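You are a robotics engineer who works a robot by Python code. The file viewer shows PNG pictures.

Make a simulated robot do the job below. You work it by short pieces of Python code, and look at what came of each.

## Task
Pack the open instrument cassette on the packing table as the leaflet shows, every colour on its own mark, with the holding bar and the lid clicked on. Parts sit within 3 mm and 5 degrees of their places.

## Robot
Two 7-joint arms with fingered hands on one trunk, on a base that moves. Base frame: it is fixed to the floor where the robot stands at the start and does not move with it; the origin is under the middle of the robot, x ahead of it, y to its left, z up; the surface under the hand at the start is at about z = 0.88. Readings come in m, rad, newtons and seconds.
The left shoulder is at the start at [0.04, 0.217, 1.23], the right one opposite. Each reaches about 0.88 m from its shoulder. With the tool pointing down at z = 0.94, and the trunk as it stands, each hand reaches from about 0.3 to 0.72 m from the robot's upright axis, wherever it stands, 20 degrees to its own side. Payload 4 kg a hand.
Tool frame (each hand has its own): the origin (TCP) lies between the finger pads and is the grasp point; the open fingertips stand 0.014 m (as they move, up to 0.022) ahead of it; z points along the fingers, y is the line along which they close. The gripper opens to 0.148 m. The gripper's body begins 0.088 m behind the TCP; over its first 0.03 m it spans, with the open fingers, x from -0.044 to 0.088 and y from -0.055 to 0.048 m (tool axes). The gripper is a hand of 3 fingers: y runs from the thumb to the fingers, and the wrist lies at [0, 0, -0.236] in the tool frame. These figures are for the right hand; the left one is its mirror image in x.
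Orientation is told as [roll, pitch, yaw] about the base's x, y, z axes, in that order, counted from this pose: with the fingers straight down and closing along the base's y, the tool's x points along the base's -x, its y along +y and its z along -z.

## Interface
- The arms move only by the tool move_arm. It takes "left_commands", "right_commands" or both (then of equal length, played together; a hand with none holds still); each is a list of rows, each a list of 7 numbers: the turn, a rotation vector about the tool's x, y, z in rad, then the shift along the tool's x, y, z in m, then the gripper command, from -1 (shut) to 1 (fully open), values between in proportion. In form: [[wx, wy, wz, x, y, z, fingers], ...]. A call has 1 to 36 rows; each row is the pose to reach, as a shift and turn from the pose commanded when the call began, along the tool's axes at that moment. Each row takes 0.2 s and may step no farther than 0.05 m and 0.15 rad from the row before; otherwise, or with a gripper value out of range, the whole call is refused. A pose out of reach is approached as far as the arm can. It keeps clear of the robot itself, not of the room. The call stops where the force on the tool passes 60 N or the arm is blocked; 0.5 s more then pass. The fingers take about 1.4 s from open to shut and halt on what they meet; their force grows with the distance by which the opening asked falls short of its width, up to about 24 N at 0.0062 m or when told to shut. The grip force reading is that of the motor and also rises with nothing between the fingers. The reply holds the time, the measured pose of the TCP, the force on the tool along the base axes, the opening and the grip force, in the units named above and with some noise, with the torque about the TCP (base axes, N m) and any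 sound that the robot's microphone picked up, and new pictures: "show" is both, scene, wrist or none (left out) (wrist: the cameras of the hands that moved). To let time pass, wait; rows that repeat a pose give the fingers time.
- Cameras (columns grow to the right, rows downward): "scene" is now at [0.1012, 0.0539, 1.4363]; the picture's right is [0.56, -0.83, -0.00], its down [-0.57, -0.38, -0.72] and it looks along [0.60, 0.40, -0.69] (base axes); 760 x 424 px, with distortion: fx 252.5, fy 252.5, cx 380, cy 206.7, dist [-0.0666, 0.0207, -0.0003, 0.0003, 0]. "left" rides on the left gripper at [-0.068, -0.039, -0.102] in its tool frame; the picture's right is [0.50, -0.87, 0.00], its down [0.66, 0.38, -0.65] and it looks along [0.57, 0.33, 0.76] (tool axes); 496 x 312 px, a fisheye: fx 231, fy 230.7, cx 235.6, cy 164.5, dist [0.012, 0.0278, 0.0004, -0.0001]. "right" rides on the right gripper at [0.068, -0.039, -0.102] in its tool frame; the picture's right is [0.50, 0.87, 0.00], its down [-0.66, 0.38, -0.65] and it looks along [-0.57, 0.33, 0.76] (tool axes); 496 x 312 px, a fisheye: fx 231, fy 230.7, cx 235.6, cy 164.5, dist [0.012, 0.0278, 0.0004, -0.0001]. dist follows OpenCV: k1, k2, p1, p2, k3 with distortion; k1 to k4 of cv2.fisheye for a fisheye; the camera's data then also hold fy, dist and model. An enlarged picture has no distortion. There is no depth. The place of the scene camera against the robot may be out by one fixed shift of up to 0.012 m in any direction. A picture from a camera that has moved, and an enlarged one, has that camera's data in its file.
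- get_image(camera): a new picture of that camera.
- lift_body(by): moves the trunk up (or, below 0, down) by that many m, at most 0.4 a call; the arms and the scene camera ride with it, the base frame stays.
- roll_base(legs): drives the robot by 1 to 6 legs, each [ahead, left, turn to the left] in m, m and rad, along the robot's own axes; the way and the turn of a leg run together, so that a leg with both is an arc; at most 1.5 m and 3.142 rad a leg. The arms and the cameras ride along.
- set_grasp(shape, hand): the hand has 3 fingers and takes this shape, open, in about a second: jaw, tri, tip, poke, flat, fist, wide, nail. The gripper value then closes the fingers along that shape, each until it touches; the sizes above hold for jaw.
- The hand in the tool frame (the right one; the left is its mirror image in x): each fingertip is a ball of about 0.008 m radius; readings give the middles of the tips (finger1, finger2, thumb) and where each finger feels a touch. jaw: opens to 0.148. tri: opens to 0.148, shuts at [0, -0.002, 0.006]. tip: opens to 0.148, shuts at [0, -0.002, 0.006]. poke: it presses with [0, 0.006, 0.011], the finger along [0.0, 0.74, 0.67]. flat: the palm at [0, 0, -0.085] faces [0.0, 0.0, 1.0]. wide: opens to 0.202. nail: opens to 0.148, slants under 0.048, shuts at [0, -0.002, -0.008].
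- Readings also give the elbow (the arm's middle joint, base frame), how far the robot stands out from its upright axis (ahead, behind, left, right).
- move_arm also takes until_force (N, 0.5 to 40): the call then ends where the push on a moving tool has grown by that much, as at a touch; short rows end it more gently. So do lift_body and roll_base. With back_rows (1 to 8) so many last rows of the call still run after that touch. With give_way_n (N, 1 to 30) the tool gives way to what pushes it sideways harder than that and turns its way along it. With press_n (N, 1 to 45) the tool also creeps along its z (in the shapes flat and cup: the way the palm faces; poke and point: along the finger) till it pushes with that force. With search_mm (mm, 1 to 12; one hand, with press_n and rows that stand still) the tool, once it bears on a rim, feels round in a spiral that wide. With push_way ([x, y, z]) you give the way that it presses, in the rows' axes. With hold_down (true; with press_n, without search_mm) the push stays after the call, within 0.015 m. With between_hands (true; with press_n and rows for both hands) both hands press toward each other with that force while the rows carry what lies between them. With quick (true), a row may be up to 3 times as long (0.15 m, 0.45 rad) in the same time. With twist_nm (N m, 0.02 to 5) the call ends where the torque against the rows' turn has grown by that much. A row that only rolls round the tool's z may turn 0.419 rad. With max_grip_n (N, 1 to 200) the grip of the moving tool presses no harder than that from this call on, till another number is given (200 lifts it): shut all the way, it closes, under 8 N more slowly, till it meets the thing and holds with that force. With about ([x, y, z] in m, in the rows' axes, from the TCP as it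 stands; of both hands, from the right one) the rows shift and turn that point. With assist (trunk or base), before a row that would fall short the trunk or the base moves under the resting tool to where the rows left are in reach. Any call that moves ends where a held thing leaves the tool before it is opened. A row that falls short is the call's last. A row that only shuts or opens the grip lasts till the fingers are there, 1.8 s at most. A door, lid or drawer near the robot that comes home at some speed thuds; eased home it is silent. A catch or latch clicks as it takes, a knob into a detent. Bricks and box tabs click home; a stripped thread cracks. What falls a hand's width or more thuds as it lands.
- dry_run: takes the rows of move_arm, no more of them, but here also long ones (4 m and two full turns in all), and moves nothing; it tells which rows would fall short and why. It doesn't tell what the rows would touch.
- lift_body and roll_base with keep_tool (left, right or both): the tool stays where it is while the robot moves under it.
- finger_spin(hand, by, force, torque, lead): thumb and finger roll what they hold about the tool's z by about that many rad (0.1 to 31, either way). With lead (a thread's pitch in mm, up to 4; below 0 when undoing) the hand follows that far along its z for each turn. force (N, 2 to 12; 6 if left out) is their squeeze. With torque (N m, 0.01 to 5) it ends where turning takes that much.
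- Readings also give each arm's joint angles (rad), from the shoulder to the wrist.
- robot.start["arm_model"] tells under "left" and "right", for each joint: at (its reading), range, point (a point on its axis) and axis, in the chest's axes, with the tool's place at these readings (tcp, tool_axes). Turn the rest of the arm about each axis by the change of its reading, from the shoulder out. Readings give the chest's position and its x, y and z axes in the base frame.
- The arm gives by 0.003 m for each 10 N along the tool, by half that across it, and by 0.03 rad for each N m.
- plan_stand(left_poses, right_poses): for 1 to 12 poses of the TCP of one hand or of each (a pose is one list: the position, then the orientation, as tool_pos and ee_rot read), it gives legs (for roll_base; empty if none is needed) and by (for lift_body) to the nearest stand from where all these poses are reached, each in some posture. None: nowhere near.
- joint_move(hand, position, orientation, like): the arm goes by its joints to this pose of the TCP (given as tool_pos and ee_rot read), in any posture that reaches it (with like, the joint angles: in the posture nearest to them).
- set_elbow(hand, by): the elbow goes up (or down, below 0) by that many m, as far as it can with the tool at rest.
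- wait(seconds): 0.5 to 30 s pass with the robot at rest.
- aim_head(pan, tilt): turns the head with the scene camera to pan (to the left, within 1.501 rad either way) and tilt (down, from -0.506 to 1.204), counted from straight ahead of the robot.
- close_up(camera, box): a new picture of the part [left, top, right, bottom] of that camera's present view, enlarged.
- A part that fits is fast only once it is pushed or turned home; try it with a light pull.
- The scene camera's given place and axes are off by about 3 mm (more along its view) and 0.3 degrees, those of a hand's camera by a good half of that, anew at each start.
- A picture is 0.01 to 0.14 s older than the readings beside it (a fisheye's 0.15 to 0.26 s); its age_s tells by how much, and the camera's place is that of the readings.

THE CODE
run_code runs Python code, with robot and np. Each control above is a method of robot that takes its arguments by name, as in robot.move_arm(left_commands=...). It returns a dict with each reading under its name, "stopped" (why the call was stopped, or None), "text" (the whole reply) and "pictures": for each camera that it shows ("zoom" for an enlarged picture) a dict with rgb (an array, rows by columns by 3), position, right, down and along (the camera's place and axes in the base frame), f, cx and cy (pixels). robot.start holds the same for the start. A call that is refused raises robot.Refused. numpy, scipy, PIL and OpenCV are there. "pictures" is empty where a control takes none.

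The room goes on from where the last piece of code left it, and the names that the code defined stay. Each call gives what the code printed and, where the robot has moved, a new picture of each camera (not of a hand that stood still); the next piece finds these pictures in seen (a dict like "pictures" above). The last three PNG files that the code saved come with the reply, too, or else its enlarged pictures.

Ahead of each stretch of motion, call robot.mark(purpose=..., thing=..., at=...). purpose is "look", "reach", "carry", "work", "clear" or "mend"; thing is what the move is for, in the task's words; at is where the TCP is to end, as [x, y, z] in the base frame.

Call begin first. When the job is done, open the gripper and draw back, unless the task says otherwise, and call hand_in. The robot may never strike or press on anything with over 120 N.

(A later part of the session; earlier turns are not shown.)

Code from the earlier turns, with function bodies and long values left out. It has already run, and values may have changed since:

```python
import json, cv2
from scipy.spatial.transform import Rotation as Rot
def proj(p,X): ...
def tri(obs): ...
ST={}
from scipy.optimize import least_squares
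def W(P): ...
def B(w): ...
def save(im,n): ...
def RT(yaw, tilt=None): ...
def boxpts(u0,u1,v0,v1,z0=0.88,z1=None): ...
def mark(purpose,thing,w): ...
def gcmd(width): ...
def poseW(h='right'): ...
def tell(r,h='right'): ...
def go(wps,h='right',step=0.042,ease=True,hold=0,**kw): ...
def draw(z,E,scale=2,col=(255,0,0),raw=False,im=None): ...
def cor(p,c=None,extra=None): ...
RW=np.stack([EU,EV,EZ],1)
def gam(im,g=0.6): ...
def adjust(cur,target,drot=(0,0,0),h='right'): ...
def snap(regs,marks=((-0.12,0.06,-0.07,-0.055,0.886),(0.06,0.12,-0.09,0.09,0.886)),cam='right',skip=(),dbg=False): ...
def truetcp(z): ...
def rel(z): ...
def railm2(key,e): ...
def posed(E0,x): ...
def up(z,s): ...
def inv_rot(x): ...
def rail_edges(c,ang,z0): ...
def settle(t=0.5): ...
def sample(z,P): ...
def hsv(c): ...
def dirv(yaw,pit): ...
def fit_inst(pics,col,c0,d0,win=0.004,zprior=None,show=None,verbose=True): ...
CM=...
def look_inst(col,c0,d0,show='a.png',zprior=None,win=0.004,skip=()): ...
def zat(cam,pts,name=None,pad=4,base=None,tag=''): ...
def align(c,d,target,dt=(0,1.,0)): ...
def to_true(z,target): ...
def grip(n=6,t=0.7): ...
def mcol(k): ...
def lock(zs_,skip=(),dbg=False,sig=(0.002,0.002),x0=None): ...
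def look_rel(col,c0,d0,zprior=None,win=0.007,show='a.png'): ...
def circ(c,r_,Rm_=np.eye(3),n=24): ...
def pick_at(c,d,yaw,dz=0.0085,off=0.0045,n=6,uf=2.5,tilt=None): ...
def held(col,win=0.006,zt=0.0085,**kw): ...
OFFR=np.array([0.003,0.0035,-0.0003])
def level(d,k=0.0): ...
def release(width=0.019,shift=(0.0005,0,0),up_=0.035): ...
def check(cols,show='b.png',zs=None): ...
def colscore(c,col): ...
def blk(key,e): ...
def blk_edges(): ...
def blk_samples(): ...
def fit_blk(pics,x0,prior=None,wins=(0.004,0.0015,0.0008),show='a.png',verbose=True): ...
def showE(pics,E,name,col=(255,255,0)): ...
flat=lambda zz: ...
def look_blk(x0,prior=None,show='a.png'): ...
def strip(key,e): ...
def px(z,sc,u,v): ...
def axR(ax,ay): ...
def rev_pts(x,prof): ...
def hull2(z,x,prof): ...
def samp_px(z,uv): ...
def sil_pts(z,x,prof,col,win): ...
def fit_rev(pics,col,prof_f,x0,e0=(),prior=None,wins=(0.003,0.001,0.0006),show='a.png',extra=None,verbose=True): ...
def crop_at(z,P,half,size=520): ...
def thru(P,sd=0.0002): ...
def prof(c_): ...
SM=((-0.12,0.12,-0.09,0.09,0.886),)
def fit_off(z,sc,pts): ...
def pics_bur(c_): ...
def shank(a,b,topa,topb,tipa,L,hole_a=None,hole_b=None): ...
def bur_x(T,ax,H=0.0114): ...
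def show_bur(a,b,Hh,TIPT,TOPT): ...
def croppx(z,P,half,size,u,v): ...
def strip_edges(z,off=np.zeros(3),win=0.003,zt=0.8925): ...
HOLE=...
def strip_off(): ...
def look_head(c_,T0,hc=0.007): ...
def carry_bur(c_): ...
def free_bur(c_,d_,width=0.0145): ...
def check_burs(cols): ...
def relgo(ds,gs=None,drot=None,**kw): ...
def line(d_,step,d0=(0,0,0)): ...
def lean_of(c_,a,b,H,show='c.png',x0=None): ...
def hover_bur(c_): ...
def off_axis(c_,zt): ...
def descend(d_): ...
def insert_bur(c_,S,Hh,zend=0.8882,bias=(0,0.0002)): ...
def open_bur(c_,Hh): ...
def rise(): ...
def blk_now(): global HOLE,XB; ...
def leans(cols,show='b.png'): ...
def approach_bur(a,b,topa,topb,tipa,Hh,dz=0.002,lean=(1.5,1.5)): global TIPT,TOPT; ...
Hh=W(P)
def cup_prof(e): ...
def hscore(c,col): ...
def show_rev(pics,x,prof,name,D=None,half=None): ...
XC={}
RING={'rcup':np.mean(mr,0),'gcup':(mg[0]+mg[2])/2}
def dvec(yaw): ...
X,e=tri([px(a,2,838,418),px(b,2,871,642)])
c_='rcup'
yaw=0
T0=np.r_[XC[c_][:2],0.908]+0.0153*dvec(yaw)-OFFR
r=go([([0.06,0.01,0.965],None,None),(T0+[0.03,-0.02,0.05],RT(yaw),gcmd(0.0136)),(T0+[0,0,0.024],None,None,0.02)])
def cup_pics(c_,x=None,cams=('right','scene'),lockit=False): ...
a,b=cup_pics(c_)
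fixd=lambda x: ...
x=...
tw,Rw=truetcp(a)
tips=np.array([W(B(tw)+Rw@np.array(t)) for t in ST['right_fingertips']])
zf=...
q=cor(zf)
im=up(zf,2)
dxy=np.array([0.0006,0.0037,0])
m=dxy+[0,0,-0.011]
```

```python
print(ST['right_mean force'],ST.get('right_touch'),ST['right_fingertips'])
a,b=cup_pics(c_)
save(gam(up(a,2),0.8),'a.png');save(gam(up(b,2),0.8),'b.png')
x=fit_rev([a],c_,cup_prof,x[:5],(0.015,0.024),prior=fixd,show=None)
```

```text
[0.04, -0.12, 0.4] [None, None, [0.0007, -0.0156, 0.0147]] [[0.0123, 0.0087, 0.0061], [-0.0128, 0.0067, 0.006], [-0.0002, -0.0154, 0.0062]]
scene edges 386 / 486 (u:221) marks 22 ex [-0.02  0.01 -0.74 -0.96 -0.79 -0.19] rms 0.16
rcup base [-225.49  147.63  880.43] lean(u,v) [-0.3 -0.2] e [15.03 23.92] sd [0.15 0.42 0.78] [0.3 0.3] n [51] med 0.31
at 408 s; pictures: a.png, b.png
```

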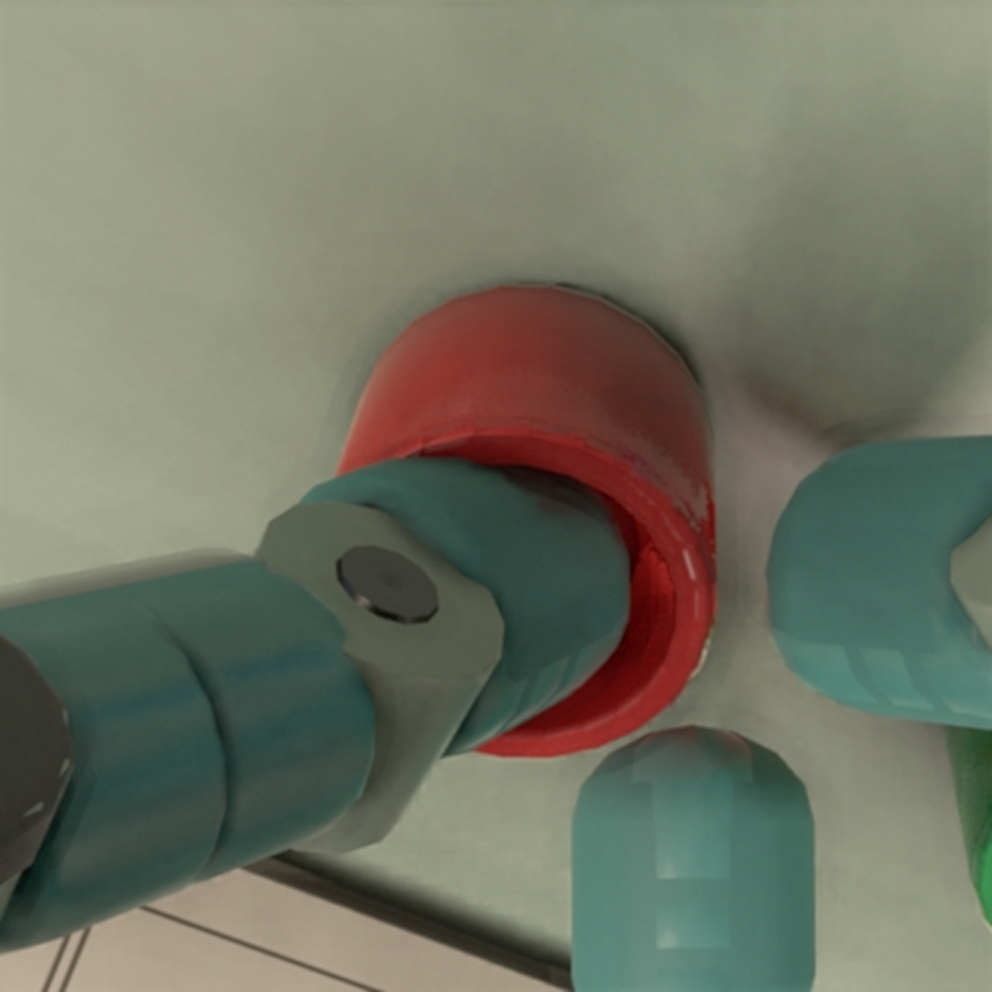

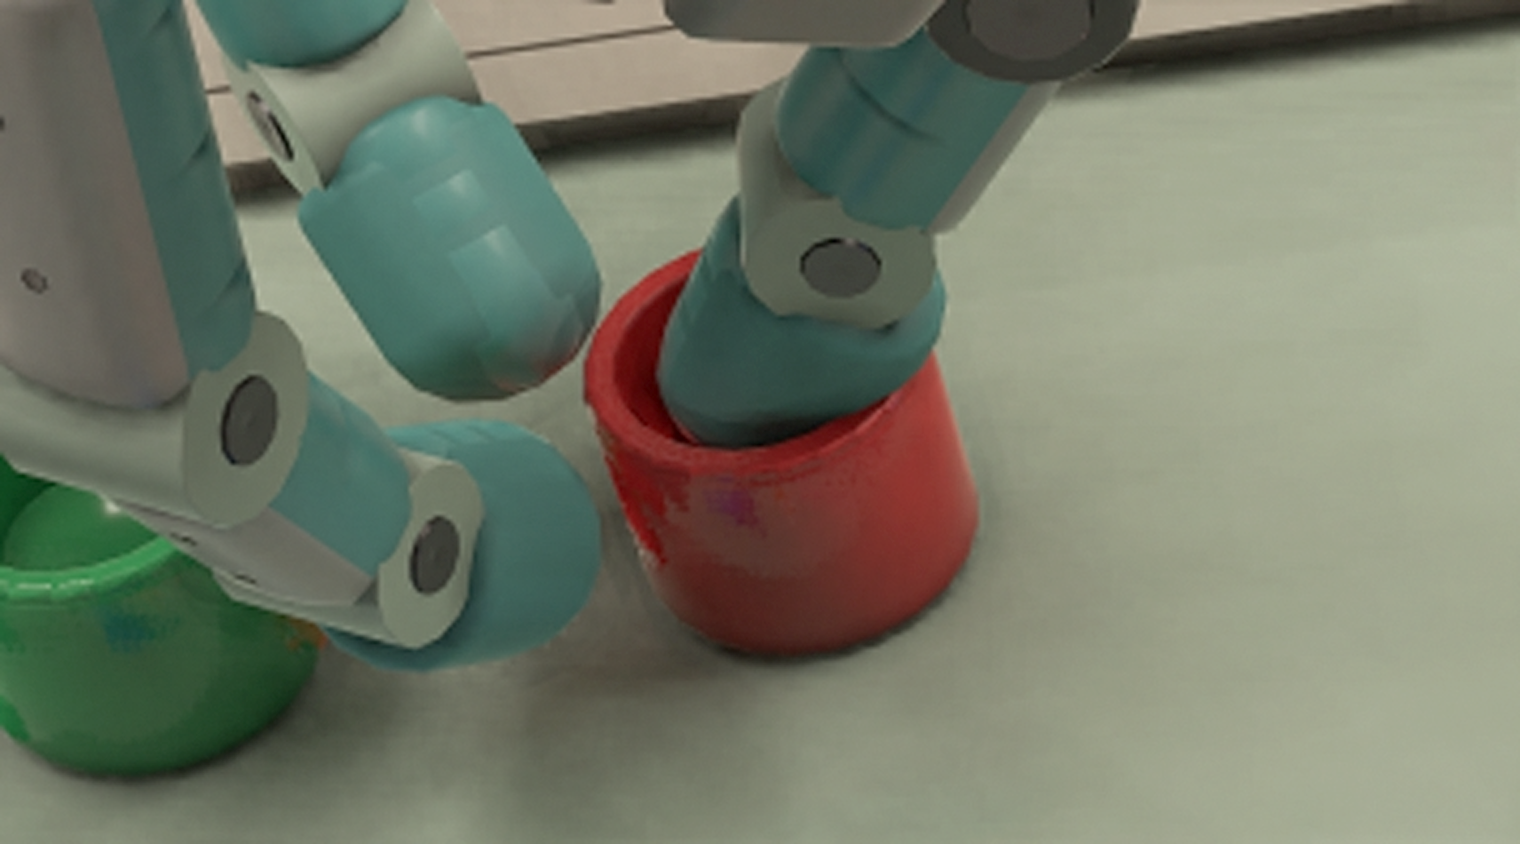

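```python
r=grip(6);print(ST['right_touch'])
a,b=cup_pics(c_)
dims=lambda x:[(x[5]-0.015)/0.0001,(x[6]-0.0239)/0.0002]
x=fit_rev([a],c_,cup_prof,x[:5],(0.015,0.024),prior=dims,show='a.png')
xs=fit_rev([b],c_,cup_prof,np.r_[XC[c_][:2],0.881,0,0],(0.0148,0.024),prior=lambda x:[(x[2]-0.881)/0.0005,(x[5]-0.0148)/0.0001,(x[6]-0.0238)/0.0002],show=None)
save(gam(up(b,2),0.8),'b.png')
```

```text
t=409.2 stop=None W=[-239.7  147.2  907.1] rpy=[ 0.34 -0.06  0.23] F=[ 0.8 -0.6  0. ] T=[-0.02 -0.06 -0.01] w=0.0036 gf=6.4
   | right_mean force: [-0.12, 0.02, 0.75]
   | right_touch: [[0.0032, 0.0007, 0.0061], [-0.0044, 0.0, 0.0048], [0.0002, -0.0055, 0.0077]]
   tips [[0.0072, 0.0046, 0.0066], [-0.0069, 0.0047, 0.0044], [0.0003, -0.0092, 0.0052]]
[[0.0032, 0.0007, 0.0061], [-0.0044, 0.0, 0.0048], [0.0002, -0.0055, 0.0077]]
scene edges 388 / 484 (u:222) marks 22 ex [-0.04  0.05 -0.76 -0.97 -0.79 -0.18] rms 0.17
rcup base [-226.77  148.43  879.47] lean(u,v) [ 1.5 -2.5] e [15.04 23.77] sd [0.2  0.52 1.09] [2.4 0.5] n [37] med 0.78
rcup base [-223.2   150.24  881.  ] lean(u,v) [ 1.6 -2.5] e [14.8  23.76] sd [0.21 0.79 0.49] [2.9 0.9] n [39] med 0.23
at 409 s; pictures: scene, right, a.png, b.png
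```

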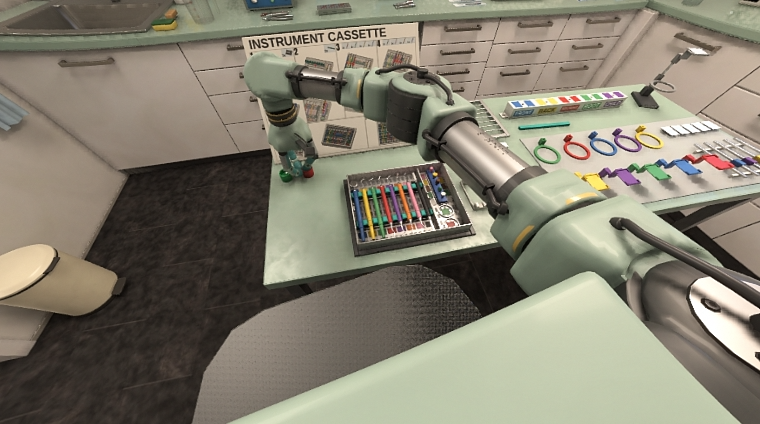

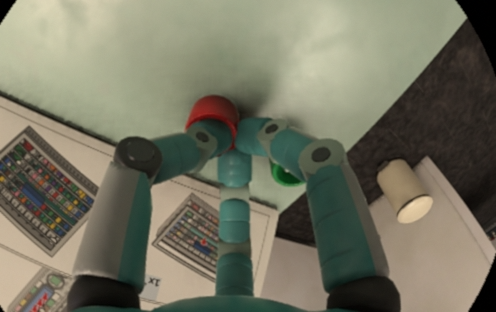

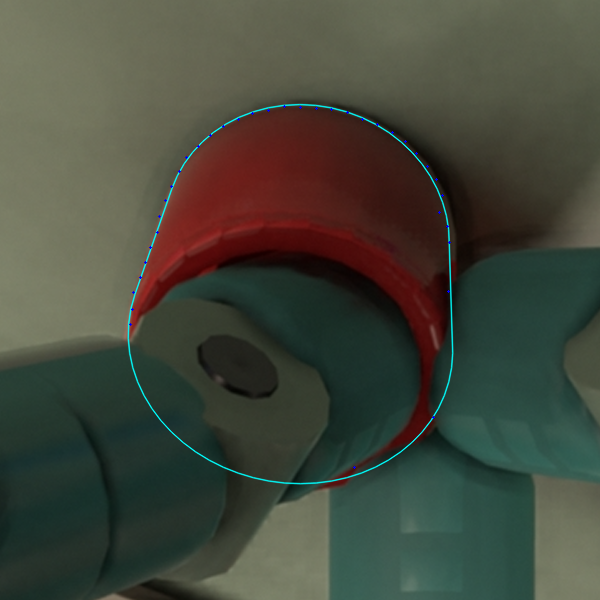

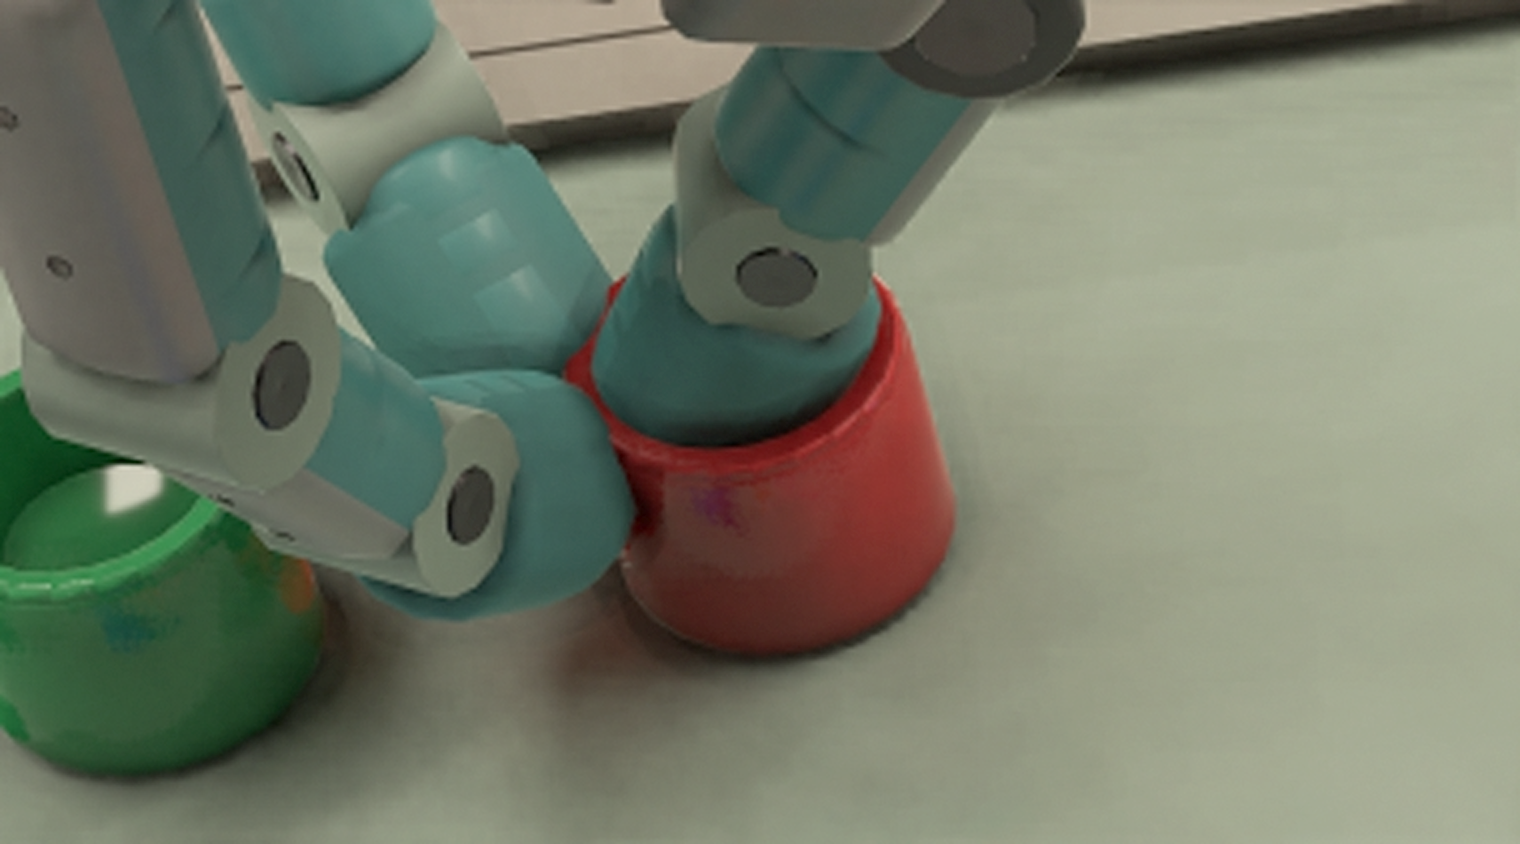

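```python
mark('carry','red cup',np.r_[RING[c_][:2],0.9137]+[-0.0084,0.010,0]-OFFR)
r=relgo([[0,0,0.003],[0,0,0.009],[0.002,-0.001,0.018],[0.006,-0.004,0.028]]);settle()
print(ST['right_touch'],ST['right_width'])
x0=x[:5]+[0.006,-0.004,0.028,0,0]
a,b=cup_pics(c_,x0)
x=fit_rev([a],c_,cup_prof,x0,(0.015,0.024),prior=dims,wins=(0.005,0.003,0.001,0.0006),show='a.png')
b2=dict(b);print(x[:3]-poseW()[0])
save(gam(up(b,2),0.8),'b.png')
# burs, seen freely by the scene camera
bs,=snap([(0.075,0.108,-0.016,0.092,0.898,0.915)],marks=SM,cam='scene')
for k in ['pink','yellow','brown','green']:
    H=HOLE[k];xx=fit_rev([bs],k,lambda e:prof(k),np.r_[H[:2],0.9029,0,0],(),extra=thru(H-[0,0,0.0055],0.0002),prior=lambda x:[(x[2]-0.9029)/0.0003],show=None)
save(gam(up(bs,2),0.8),'c.png')
```

```text
t=410.6 stop=None W=[-233.   144.1  935.6] rpy=[ 0.34 -0.17  0.23] F=[-0.9  0.5 -0.3] T=[-0.01  0.    0.  ] w=0.0037 gf=5.9
   | right_touch: [[0.0041, -0.0005, 0.0059], [-0.004, -0.0012, 0.005], [-0.0002, -0.0036, 0.0048]]
   | right joints allow a turn about the tool's z of: [3.316, -3.491]
[[0.0036, -0.0008, 0.0061], [-0.0039, -0.0007, 0.0045], [-0.0002, -0.0047, 0.0063]] 0.0037
scene edges 387 / 481 (u:220) marks 22 ex [-0.08 -0.04 -0.83 -1.18 -0.75 -0.23] rms 0.16
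rcup base [-220.66  144.66  909.  ] lean(u,v) [ 4.  -3.3] e [15.03 23.85] sd [0.25 0.63 1.57] [2.6 0.4] n [35] med 0.35
[ 0.0125  0.0006 -0.0266]
scene edges 389 / 482 (u:224) marks 22 ex [ 0.01 -0.08 -0.86 -1.22 -0.9  -0.16] rms 0.16
pink base [ 90.77  80.18 902.84] lean(u,v) [-5.2  1.3] e [] sd [0.12 0.19 0.29] [1.1 0.8] n [66] med 0.16
yellow base [ 92.02  58.86 902.87] lean(u,v) [ 1.1 -0.3] e [] sd [0.13 0.19 0.29] [1.1 0.9] n [70] med 0.10
brown base [ 92.54  38.56 902.95] lean(u,v) [4.3 3.3] e [] sd [0.12 0.18 0.3 ] [1.2 0.9] n [70] med 0.25
green base [ 91.24  16.31 902.7 ] lean(u,v) [-2.  -3.4] e [] sd [0.14 0.21 0.36] [1.1 0.9] n [70] med 0.24
at 411 s; pictures: scene, right, a.png, b.png, c.png
```

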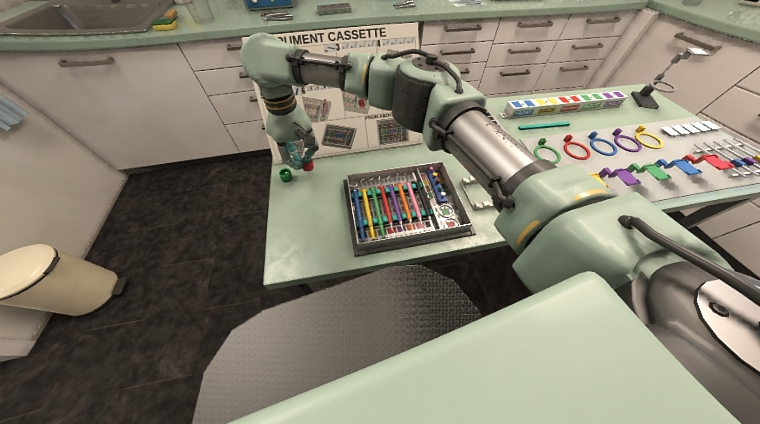

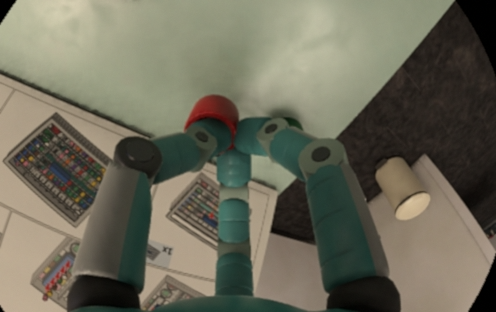

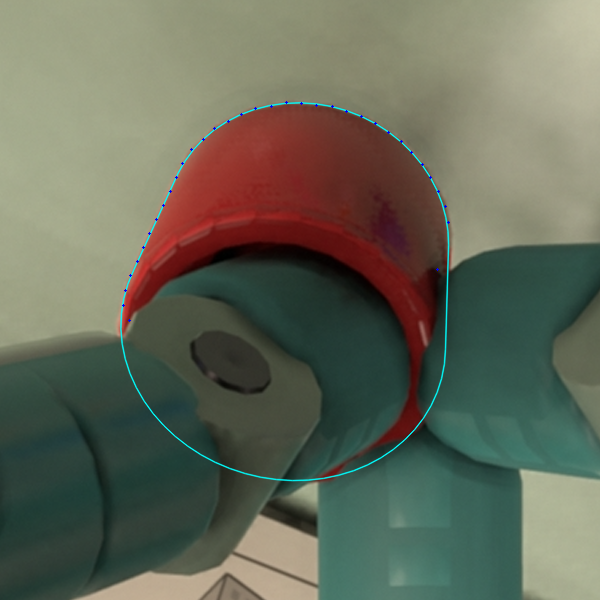

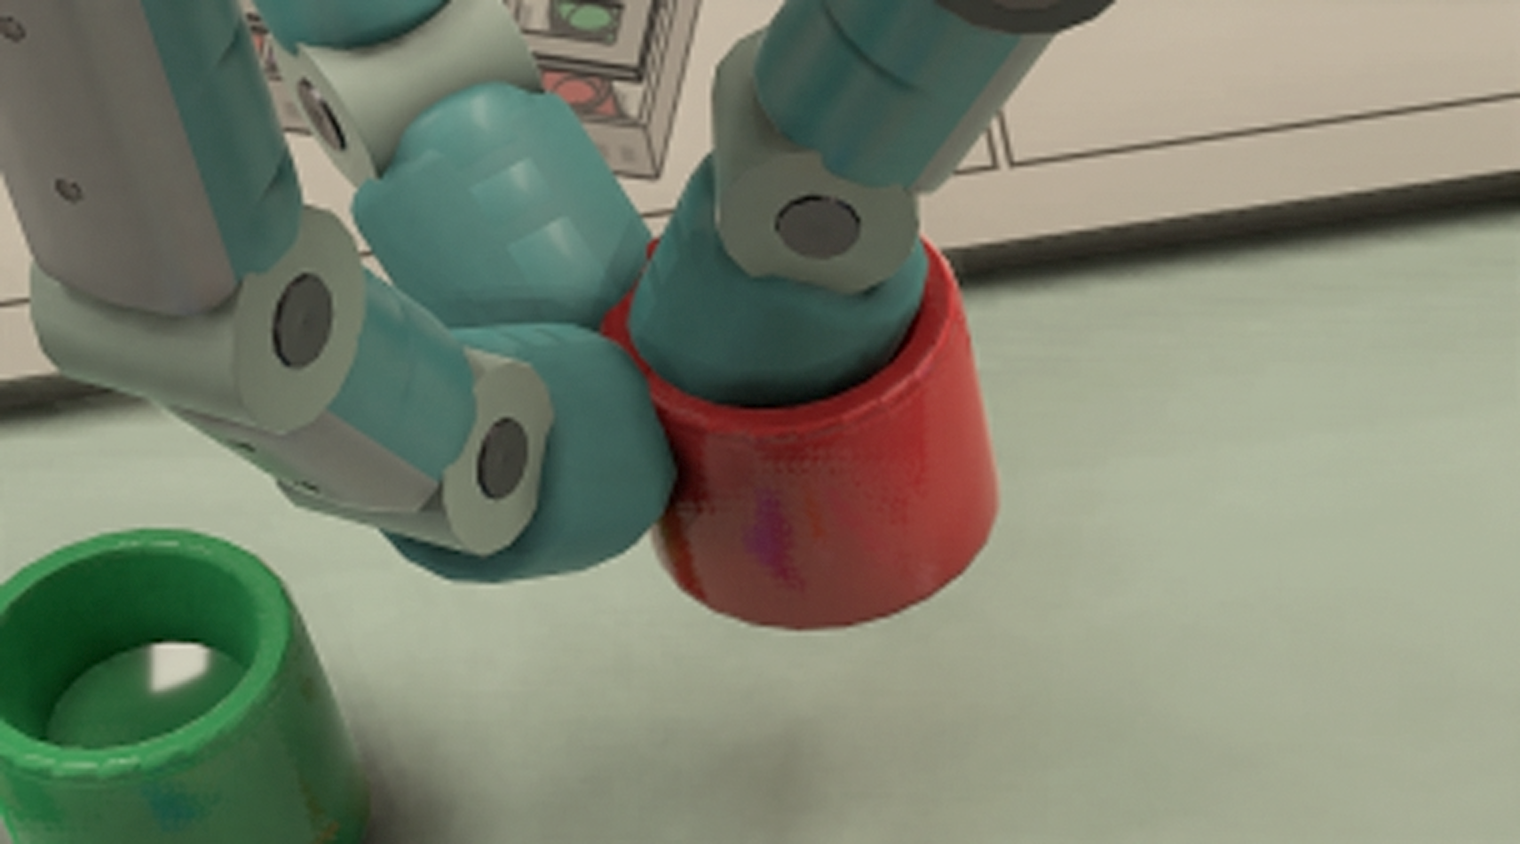

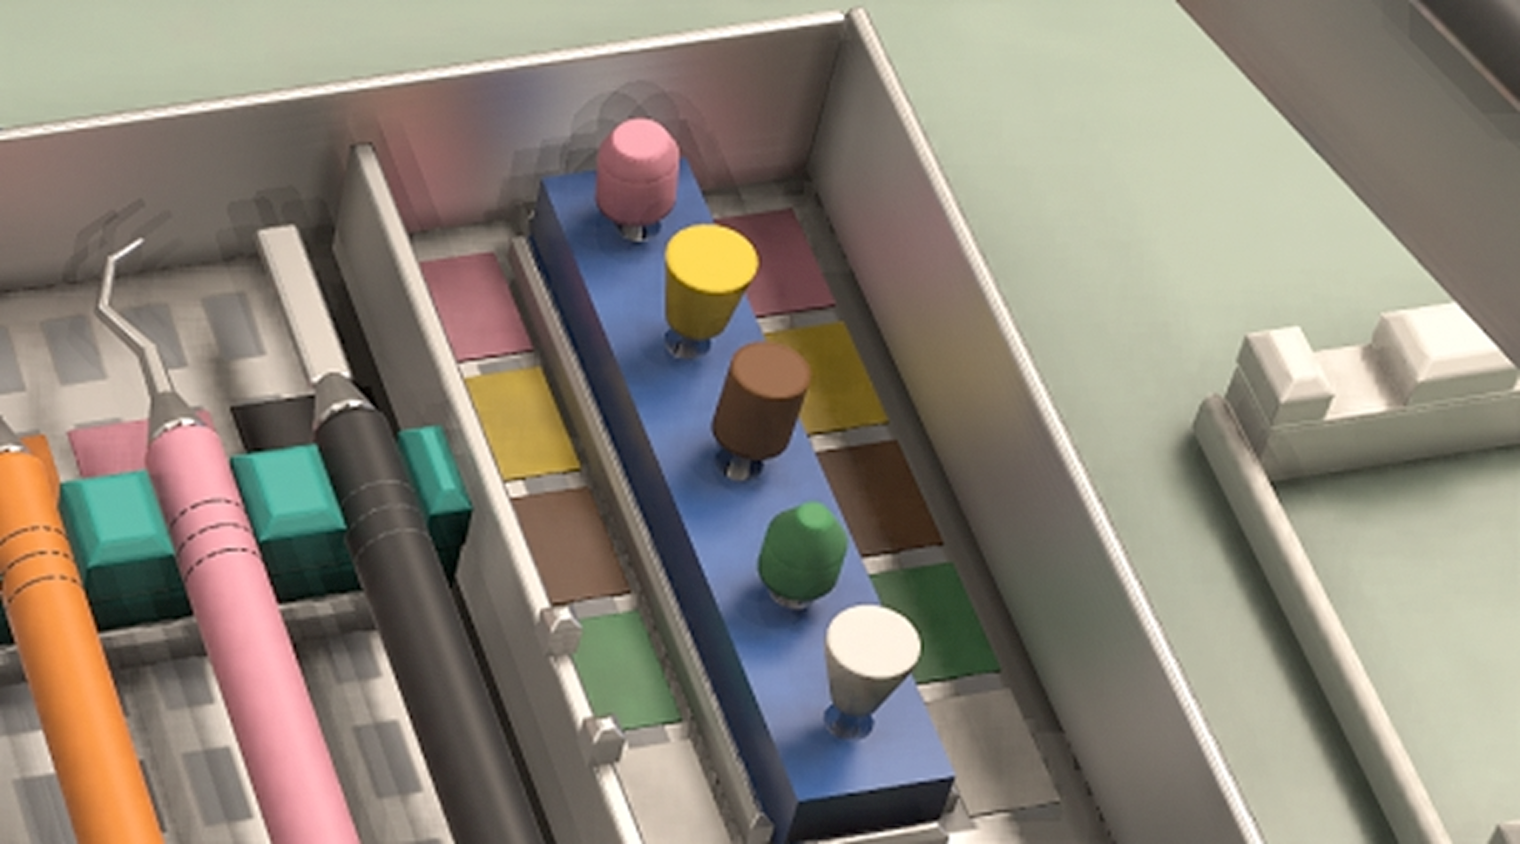

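```python
def held(x):  # cup pose in the tool frame
    w,R=poseW();return R.T@RW@(x[:3]-w),R.T@RW@axR(x[3],x[4])[:,2]
pT,aT=held(x);print(pT,aT)
def Rlevel(yaw,aT,k=1.0):
    R=RT(yaw);ax=RW.T@R@aT;rv=np.cross(ax,[0,0,1]);return Rot.from_rotvec(RW@rv*k).as_matrix()@R
R1=Rlevel(-52,aT,0.8)
T1=np.r_[RING[c_][:2],0.921]-RW.T@R1@pT-OFFR;print(T1)
w=poseW()[0]
r=go([(w+[0.04,-0.03,0.035],None,None),(T1+[-0.02,0.012,0.022],R1,None),(T1,None,None,0.015)]);settle()
def see_cup(c_,pT,aT,show='a.png'):
    w,R=poseW();ax=RW.T@R@aT;x0=np.r_[w+OFFR+RW.T@R@pT,-ax[1],ax[0]]
    a,b=cup_pics(c_,x0,lockit=True)
    t,Rt=truetcp(a);x0[:3]=t+RW.T@Rt@pT
    x=fit_rev([a,b],c_,cup_prof,x0,(0.0149,0.024),prior=lambda x:[(x[5]-0.0149)/0.0001,(x[6]-0.0239)/0.0002],wins=(0.004,0.002,0.001,0.0006),show=show)
    print('ring minus base',np.round((RING[c_]-x[:3])*1000,2));return x,a,b
x,a,b=see_cup(c_,pT,aT)
```

```text
[-0.0005 -0.0127  0.0265] [ 0.0561 -0.0627 -0.9965]
[ 0.0802 -0.0672  0.9471]
t=415.0 stop=None W=[ 79.3 -68.7 948.2] rpy=[ -2.92   2.46 -51.8 ] F=[-0.3 -0.6  0.3] T=[0.   0.   0.01] w=0.0018 gf=6.2
   | right_touch: [[0.0038, -0.0015, 0.0064], [-0.004, -0.0012, 0.0058], [0.0, -0.0034, 0.0062]]
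   | right joints allow a turn about the tool's z of: [1.92, -5.061]
right edges 442 / 482 (u:227) marks 17 ex [-0.46  2.35  1.79  1.9  -2.84 -0.17] rms 0.16
tcp by marks [ 83.25 -65.67 947.14] reading [ 79.07 -68.96 948.1 ]
scene edges 325 / 400 (u:189) marks 21 ex [-0.47  0.01 -0.81 -1.13 -0.13 -0.22] rms 0.16
rcup base [ 90.41 -78.79 923.65] lean(u,v) [2.  1.2] e [14.77 23.79] sd [0.23 0.3  0.6 ] [1.3 1.4] n [31, 36] med 0.50
ring minus base [  0.84   3.61 -37.35]
at 415 s; pictures: scene, right, a.png
```

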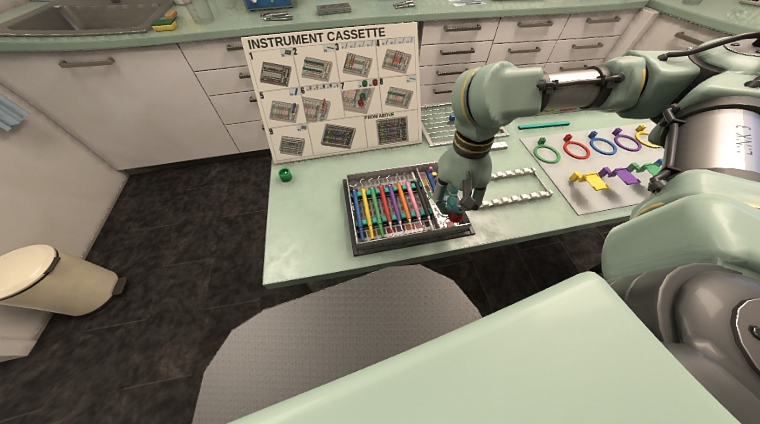

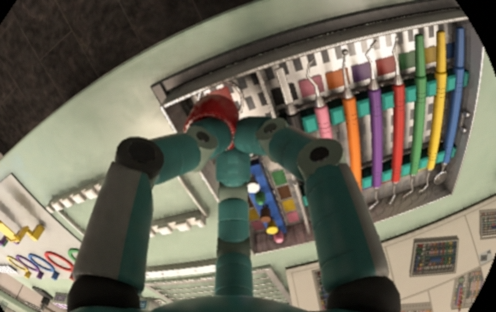

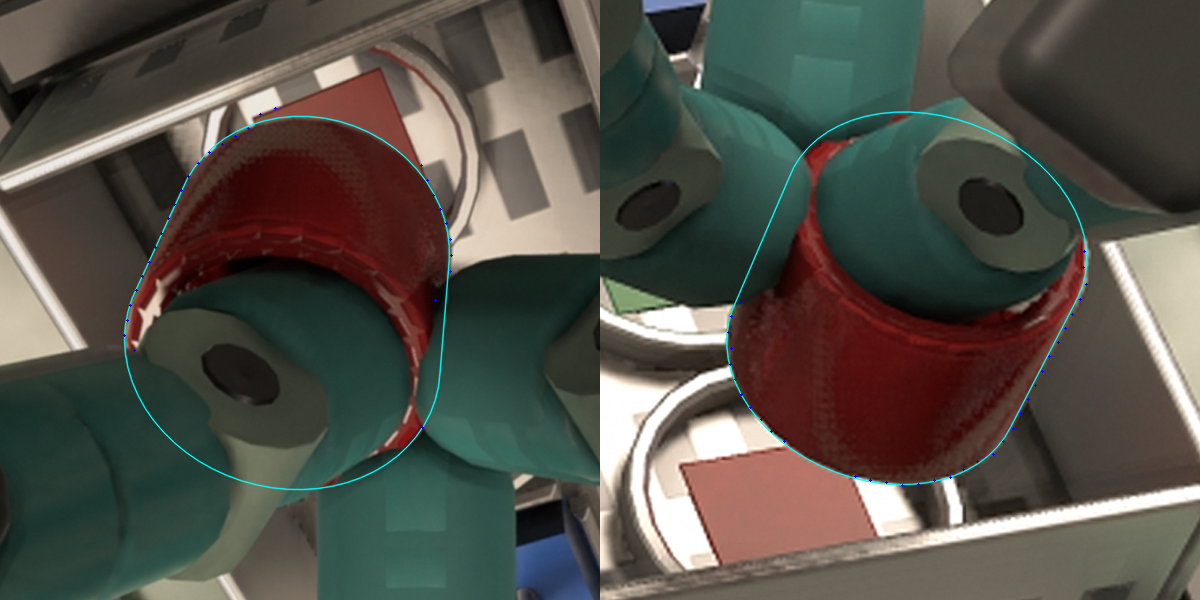

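```python
dxy=np.array([0.0008,0.003,0]);m=dxy+[0,0,-0.006]
r=relgo([dxy*0.7+[0,0,-0.002],m]+line(dxy+[0,0,-0.027],0.005,m),until_force=2.5);settle()
pT=np.array([0,-0.0135,0.025])
x,a,b=see_cup(c_,pT,aT);print(ST['right_touch'],ST['right_width'])
save(gam(up(a,2),0.7),'b.png');save(gam(up(b,2),0.7),'c.png')
```

```text
t=417.4 stop=None W=[ 79.6 -63.9 918.9] rpy=[ -2.92   2.46 -51.8 ] F=[-1.   0.7 -0.1] T=[-0.    0.02  0.  ] w=0.0024 gf=6.3
   | right_touch: [[0.0041, -0.0017, 0.0058], [-0.0046, -0.0003, 0.0065], [-0.0004, -0.0046, 0.0058]]
   | right joints allow a turn about the tool's z of: [1.745, -4.887]
right edges 392 / 445 (u:206) marks 15 ex [-1.16  4.34  2.91  3.64 -4.49 -2.71] rms 0.16
tcp by marks [ 83.81 -62.15 920.25] reading [ 79.65 -64.15 919.  ]
scene edges 286 / 352 (u:167) marks 17 ex [-0.67 -0.21 -0.77 -1.47  0.35 -0.37] rms 0.17
rcup base [ 87.99 -74.05 894.14] lean(u,v) [ 13.  -11.1] e [11.51 23.82] sd [0.36 0.29 0.76] [0.6 2.1] n [36, 26] med 0.83
ring minus base [ 3.27 -1.13 -7.84]
[[0.004, -0.0009, 0.0063], [-0.0048, -0.0016, 0.0058], [0.0, -0.0047, 0.005]] 0.0024
at 418 s; pictures: scene, right, a.png, b.png, c.png
```

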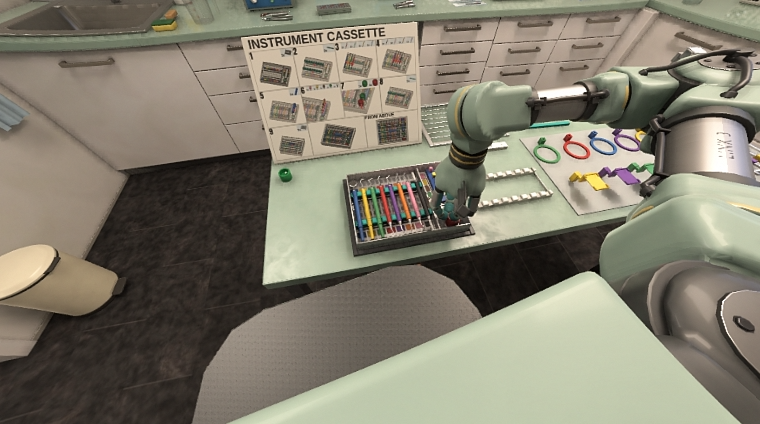

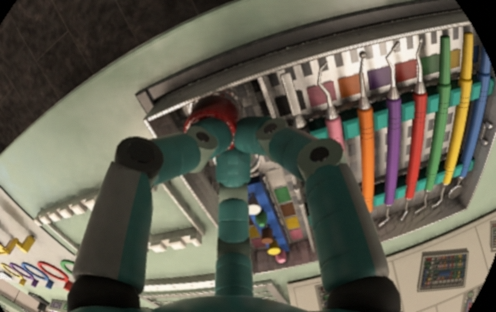

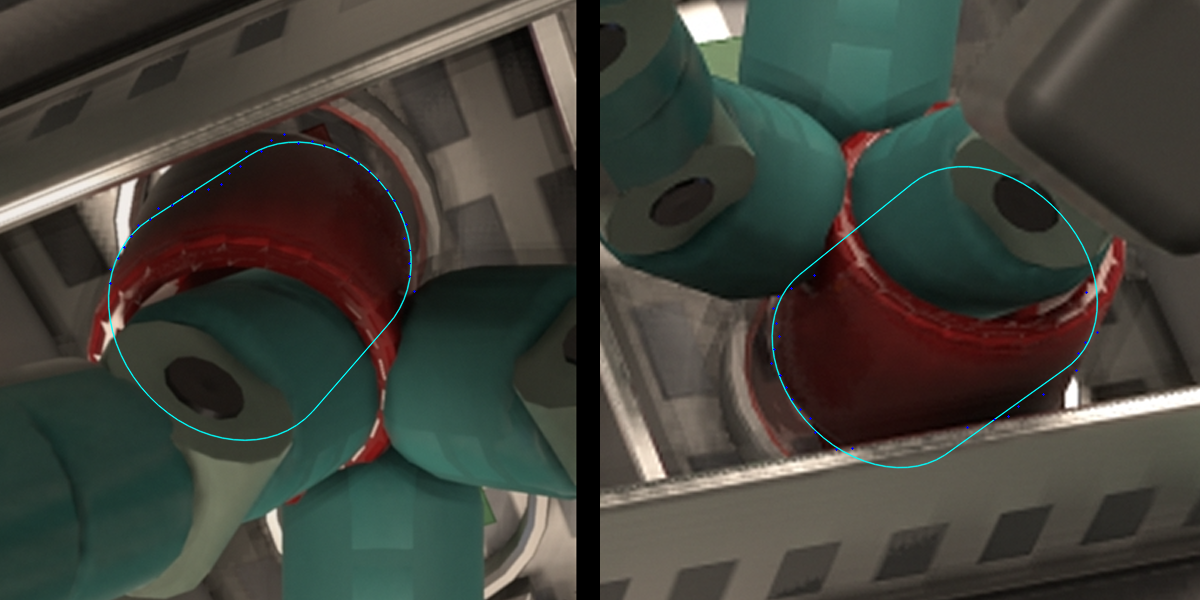

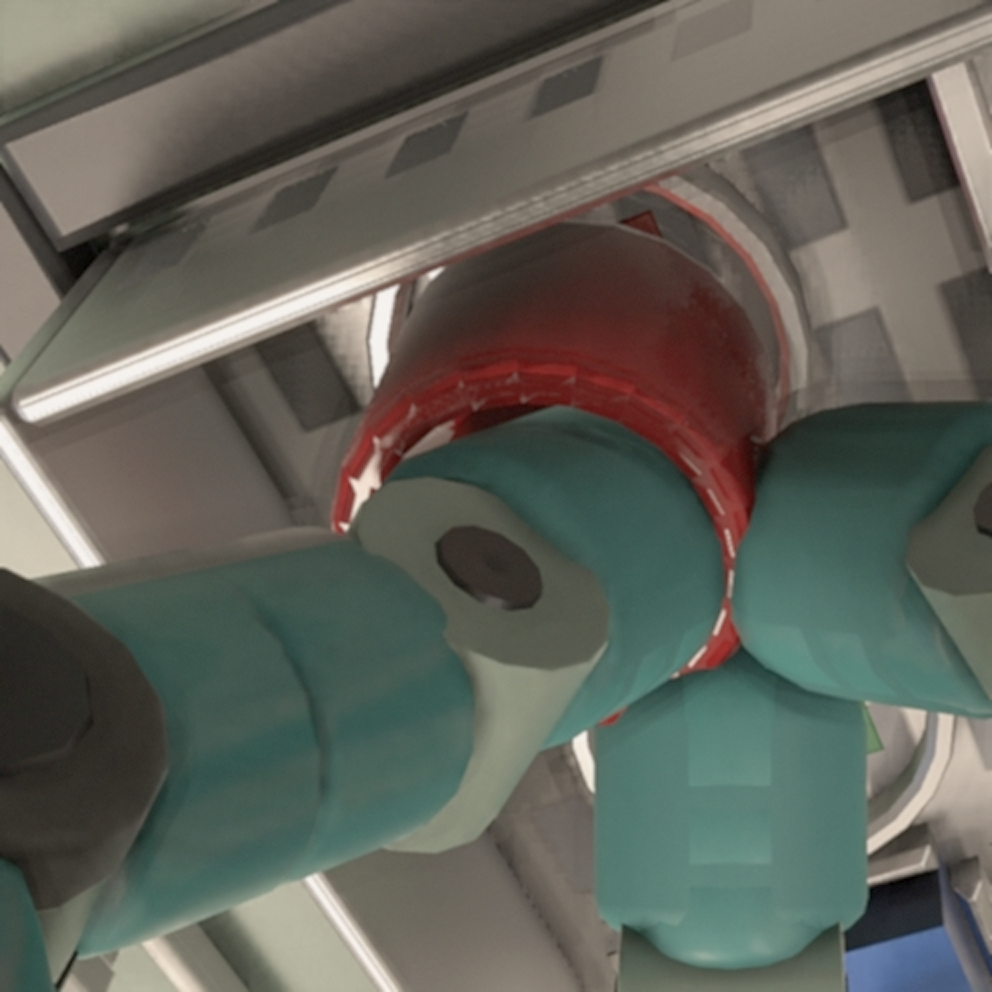

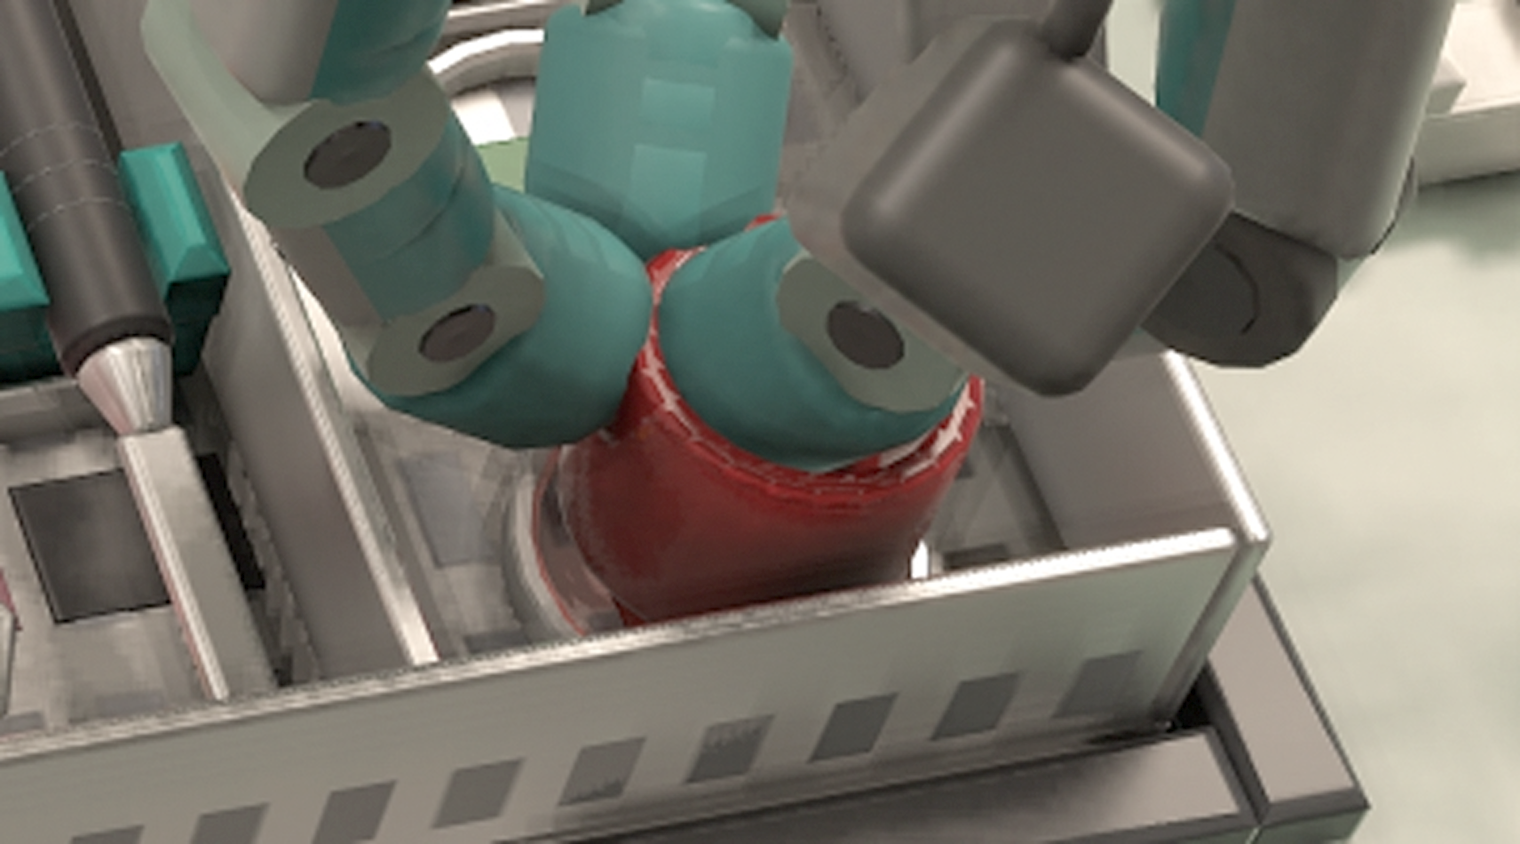

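```python
def fit_cup_pts(obs,x0,prior=None,show='a.png'):
    pf=cup_prof((0.0149,0.0239))
    for z,_,_ in obs: z['_q']=cor(z)
    D=[((np.array(P,float)+.5)/sc-.5,((B(x0[:3])-z['_q']['position'])@z['_q']['along'])/z['f']) for z,sc,P in obs]
    def f(x):
        res=[]
        for (z,_,_),(P,mpp) in zip(obs,D):
            _,eq=hull2(z,x,pf);res+=list((P@eq[:,:2].T+eq[:,2]).max(1)*mpp/0.0003)
        res+=list(x[3:5]/0.1)
        if prior: res+=list(prior(x))
        return np.array(res)
    s=least_squares(f,np.array(x0[:5],float),x_scale=[0.001]*3+[0.05]*2,loss='soft_l1');x=s.x;sd=np.sqrt(np.diag(np.linalg.pinv(s.jac.T@s.jac)))
    print('base',np.round(x[:3]*1000,2),'lean(u,v)',np.round(np.degrees([x[4],-x[3]]),1),'sd',np.round(sd[:3]*1000,2),np.round(s.fun,1))
    show_rev([o[0] for o in obs],x,pf,show,D);return x
Pa=[(332,515),(346,450),(375,395),(400,335),(425,285),(470,252),(530,227),(590,222),(650,234),(700,264),(745,313),(768,375),(610,724)]
Pb=[(556,470),(562,520),(580,570),(612,610),(983,400),(965,462),(935,520),(910,575),(765,215),(660,253)]
x=fit_cup_pts([(a,2,Pa),(b,2,Pb)],np.r_[0.0913,-0.075,0.895,0,0],prior=lambda x:[(x[2]-0.8945)/0.002])
print(np.round((RING[c_]-x[:3])*1000,2))
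```

```text
base [ 92.08 -73.97 894.28] lean(u,v) [1.6 0.6] sd [0.24 0.29 0.92] [-0.4  0.1 -0.6  0.2  0.7 -1.1 -1.  -0.4  0.4  0.3  0.5 -0.   1.3  0.3 -0.5  0.9  1.7  0.1  0.8  0.8  1.8  0.3 -0.3 -0.1  0.3 -0.1]
[-0.82 -1.21 -7.98]
at 418 s; pictures: a.png
```

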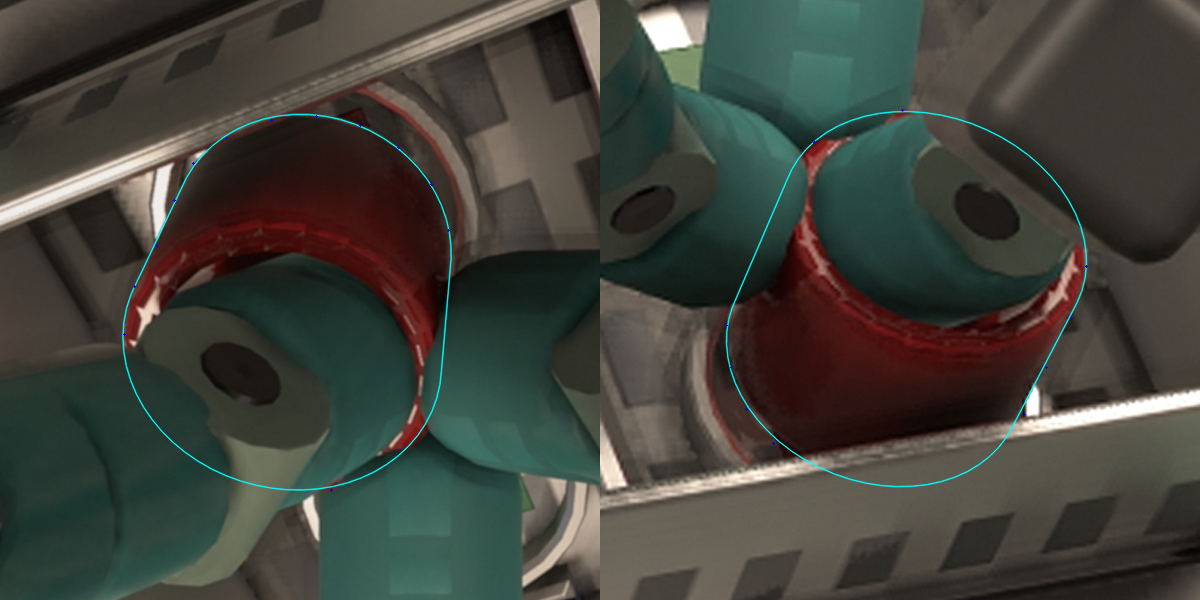

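```python
dxy=np.array([-0.0008,-0.0011,0]);m=dxy+[0,0,-0.002]
r=relgo([m]+line(dxy+[0,0,-0.0098],0.002,m),until_force=2.0);r=settle();tell(r)
a,b=cup_pics(c_,np.r_[RING[c_],0,0],lockit=True)
E=circ(RING[c_]+[0,0,0.0239],0.0149,n=40)+circ(RING[c_]+[0,0,0.004],0.0149,n=40)
save(gam(draw(a,E,2,col=(0,255,255)),0.7),'b.png');save(gam(draw(b,E,2,col=(0,255,255)),0.7),'c.png')
```

```text
t=419.5 stop=stopped in row 5 (right hand): the force on the tool changed by as much as was asked; the commanded pose now lies on the row's line, as far along as the tool got W=[ 77.5 -66.2 913.6] rpy=[ -2.92   2.46 -51.8 ] F=[ 0.2 -0.1 -0.2] T=[ 0.03 -0.03  0.02] w=0.0026 gf=6.3
   | right_touch: [[0.0031, -0.0011, 0.0065], [-0.0046, -0.0007, 0.0065], [-0.0006, -0.0048, 0.0058]]
   | right joints allow a turn about the tool's z of: [1.745, -4.887]
   | stopped in row 5 (right hand): the force on the tool changed by as much as was asked; the commanded pose now lies on the row's line, as far along as the tool got
t=420.0 stop=None W=[ 78.  -66.4 913.4] rpy=[ -2.98   2.52 -52.03] F=[ 0.  -0.3  0.3] T=[-0.02  0.01  0.02] w=0.0026 gf=5.9
   | right_mean force: [-0.65, 0.25, 0.06]
   | right_touch: [[0.004, -0.0005, 0.0065], [-0.0039, -0.0009, 0.0063], [-0.0003, -0.0041, 0.0057]]
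right edges 376 / 434 (u:200) marks 14 ex [ 0.14  3.7   2.62  3.39 -0.17 -4.45] rms 0.16
tcp by marks [ 82.83 -63.25 913.39] reading [ 78.   -66.39 913.4 ]
scene edges 292 / 358 (u:170) marks 18 ex [-0.78 -0.26 -0.77 -1.53  0.38 -0.5 ] rms 0.16
at 420 s; pictures: scene, right, b.png, c.png
```

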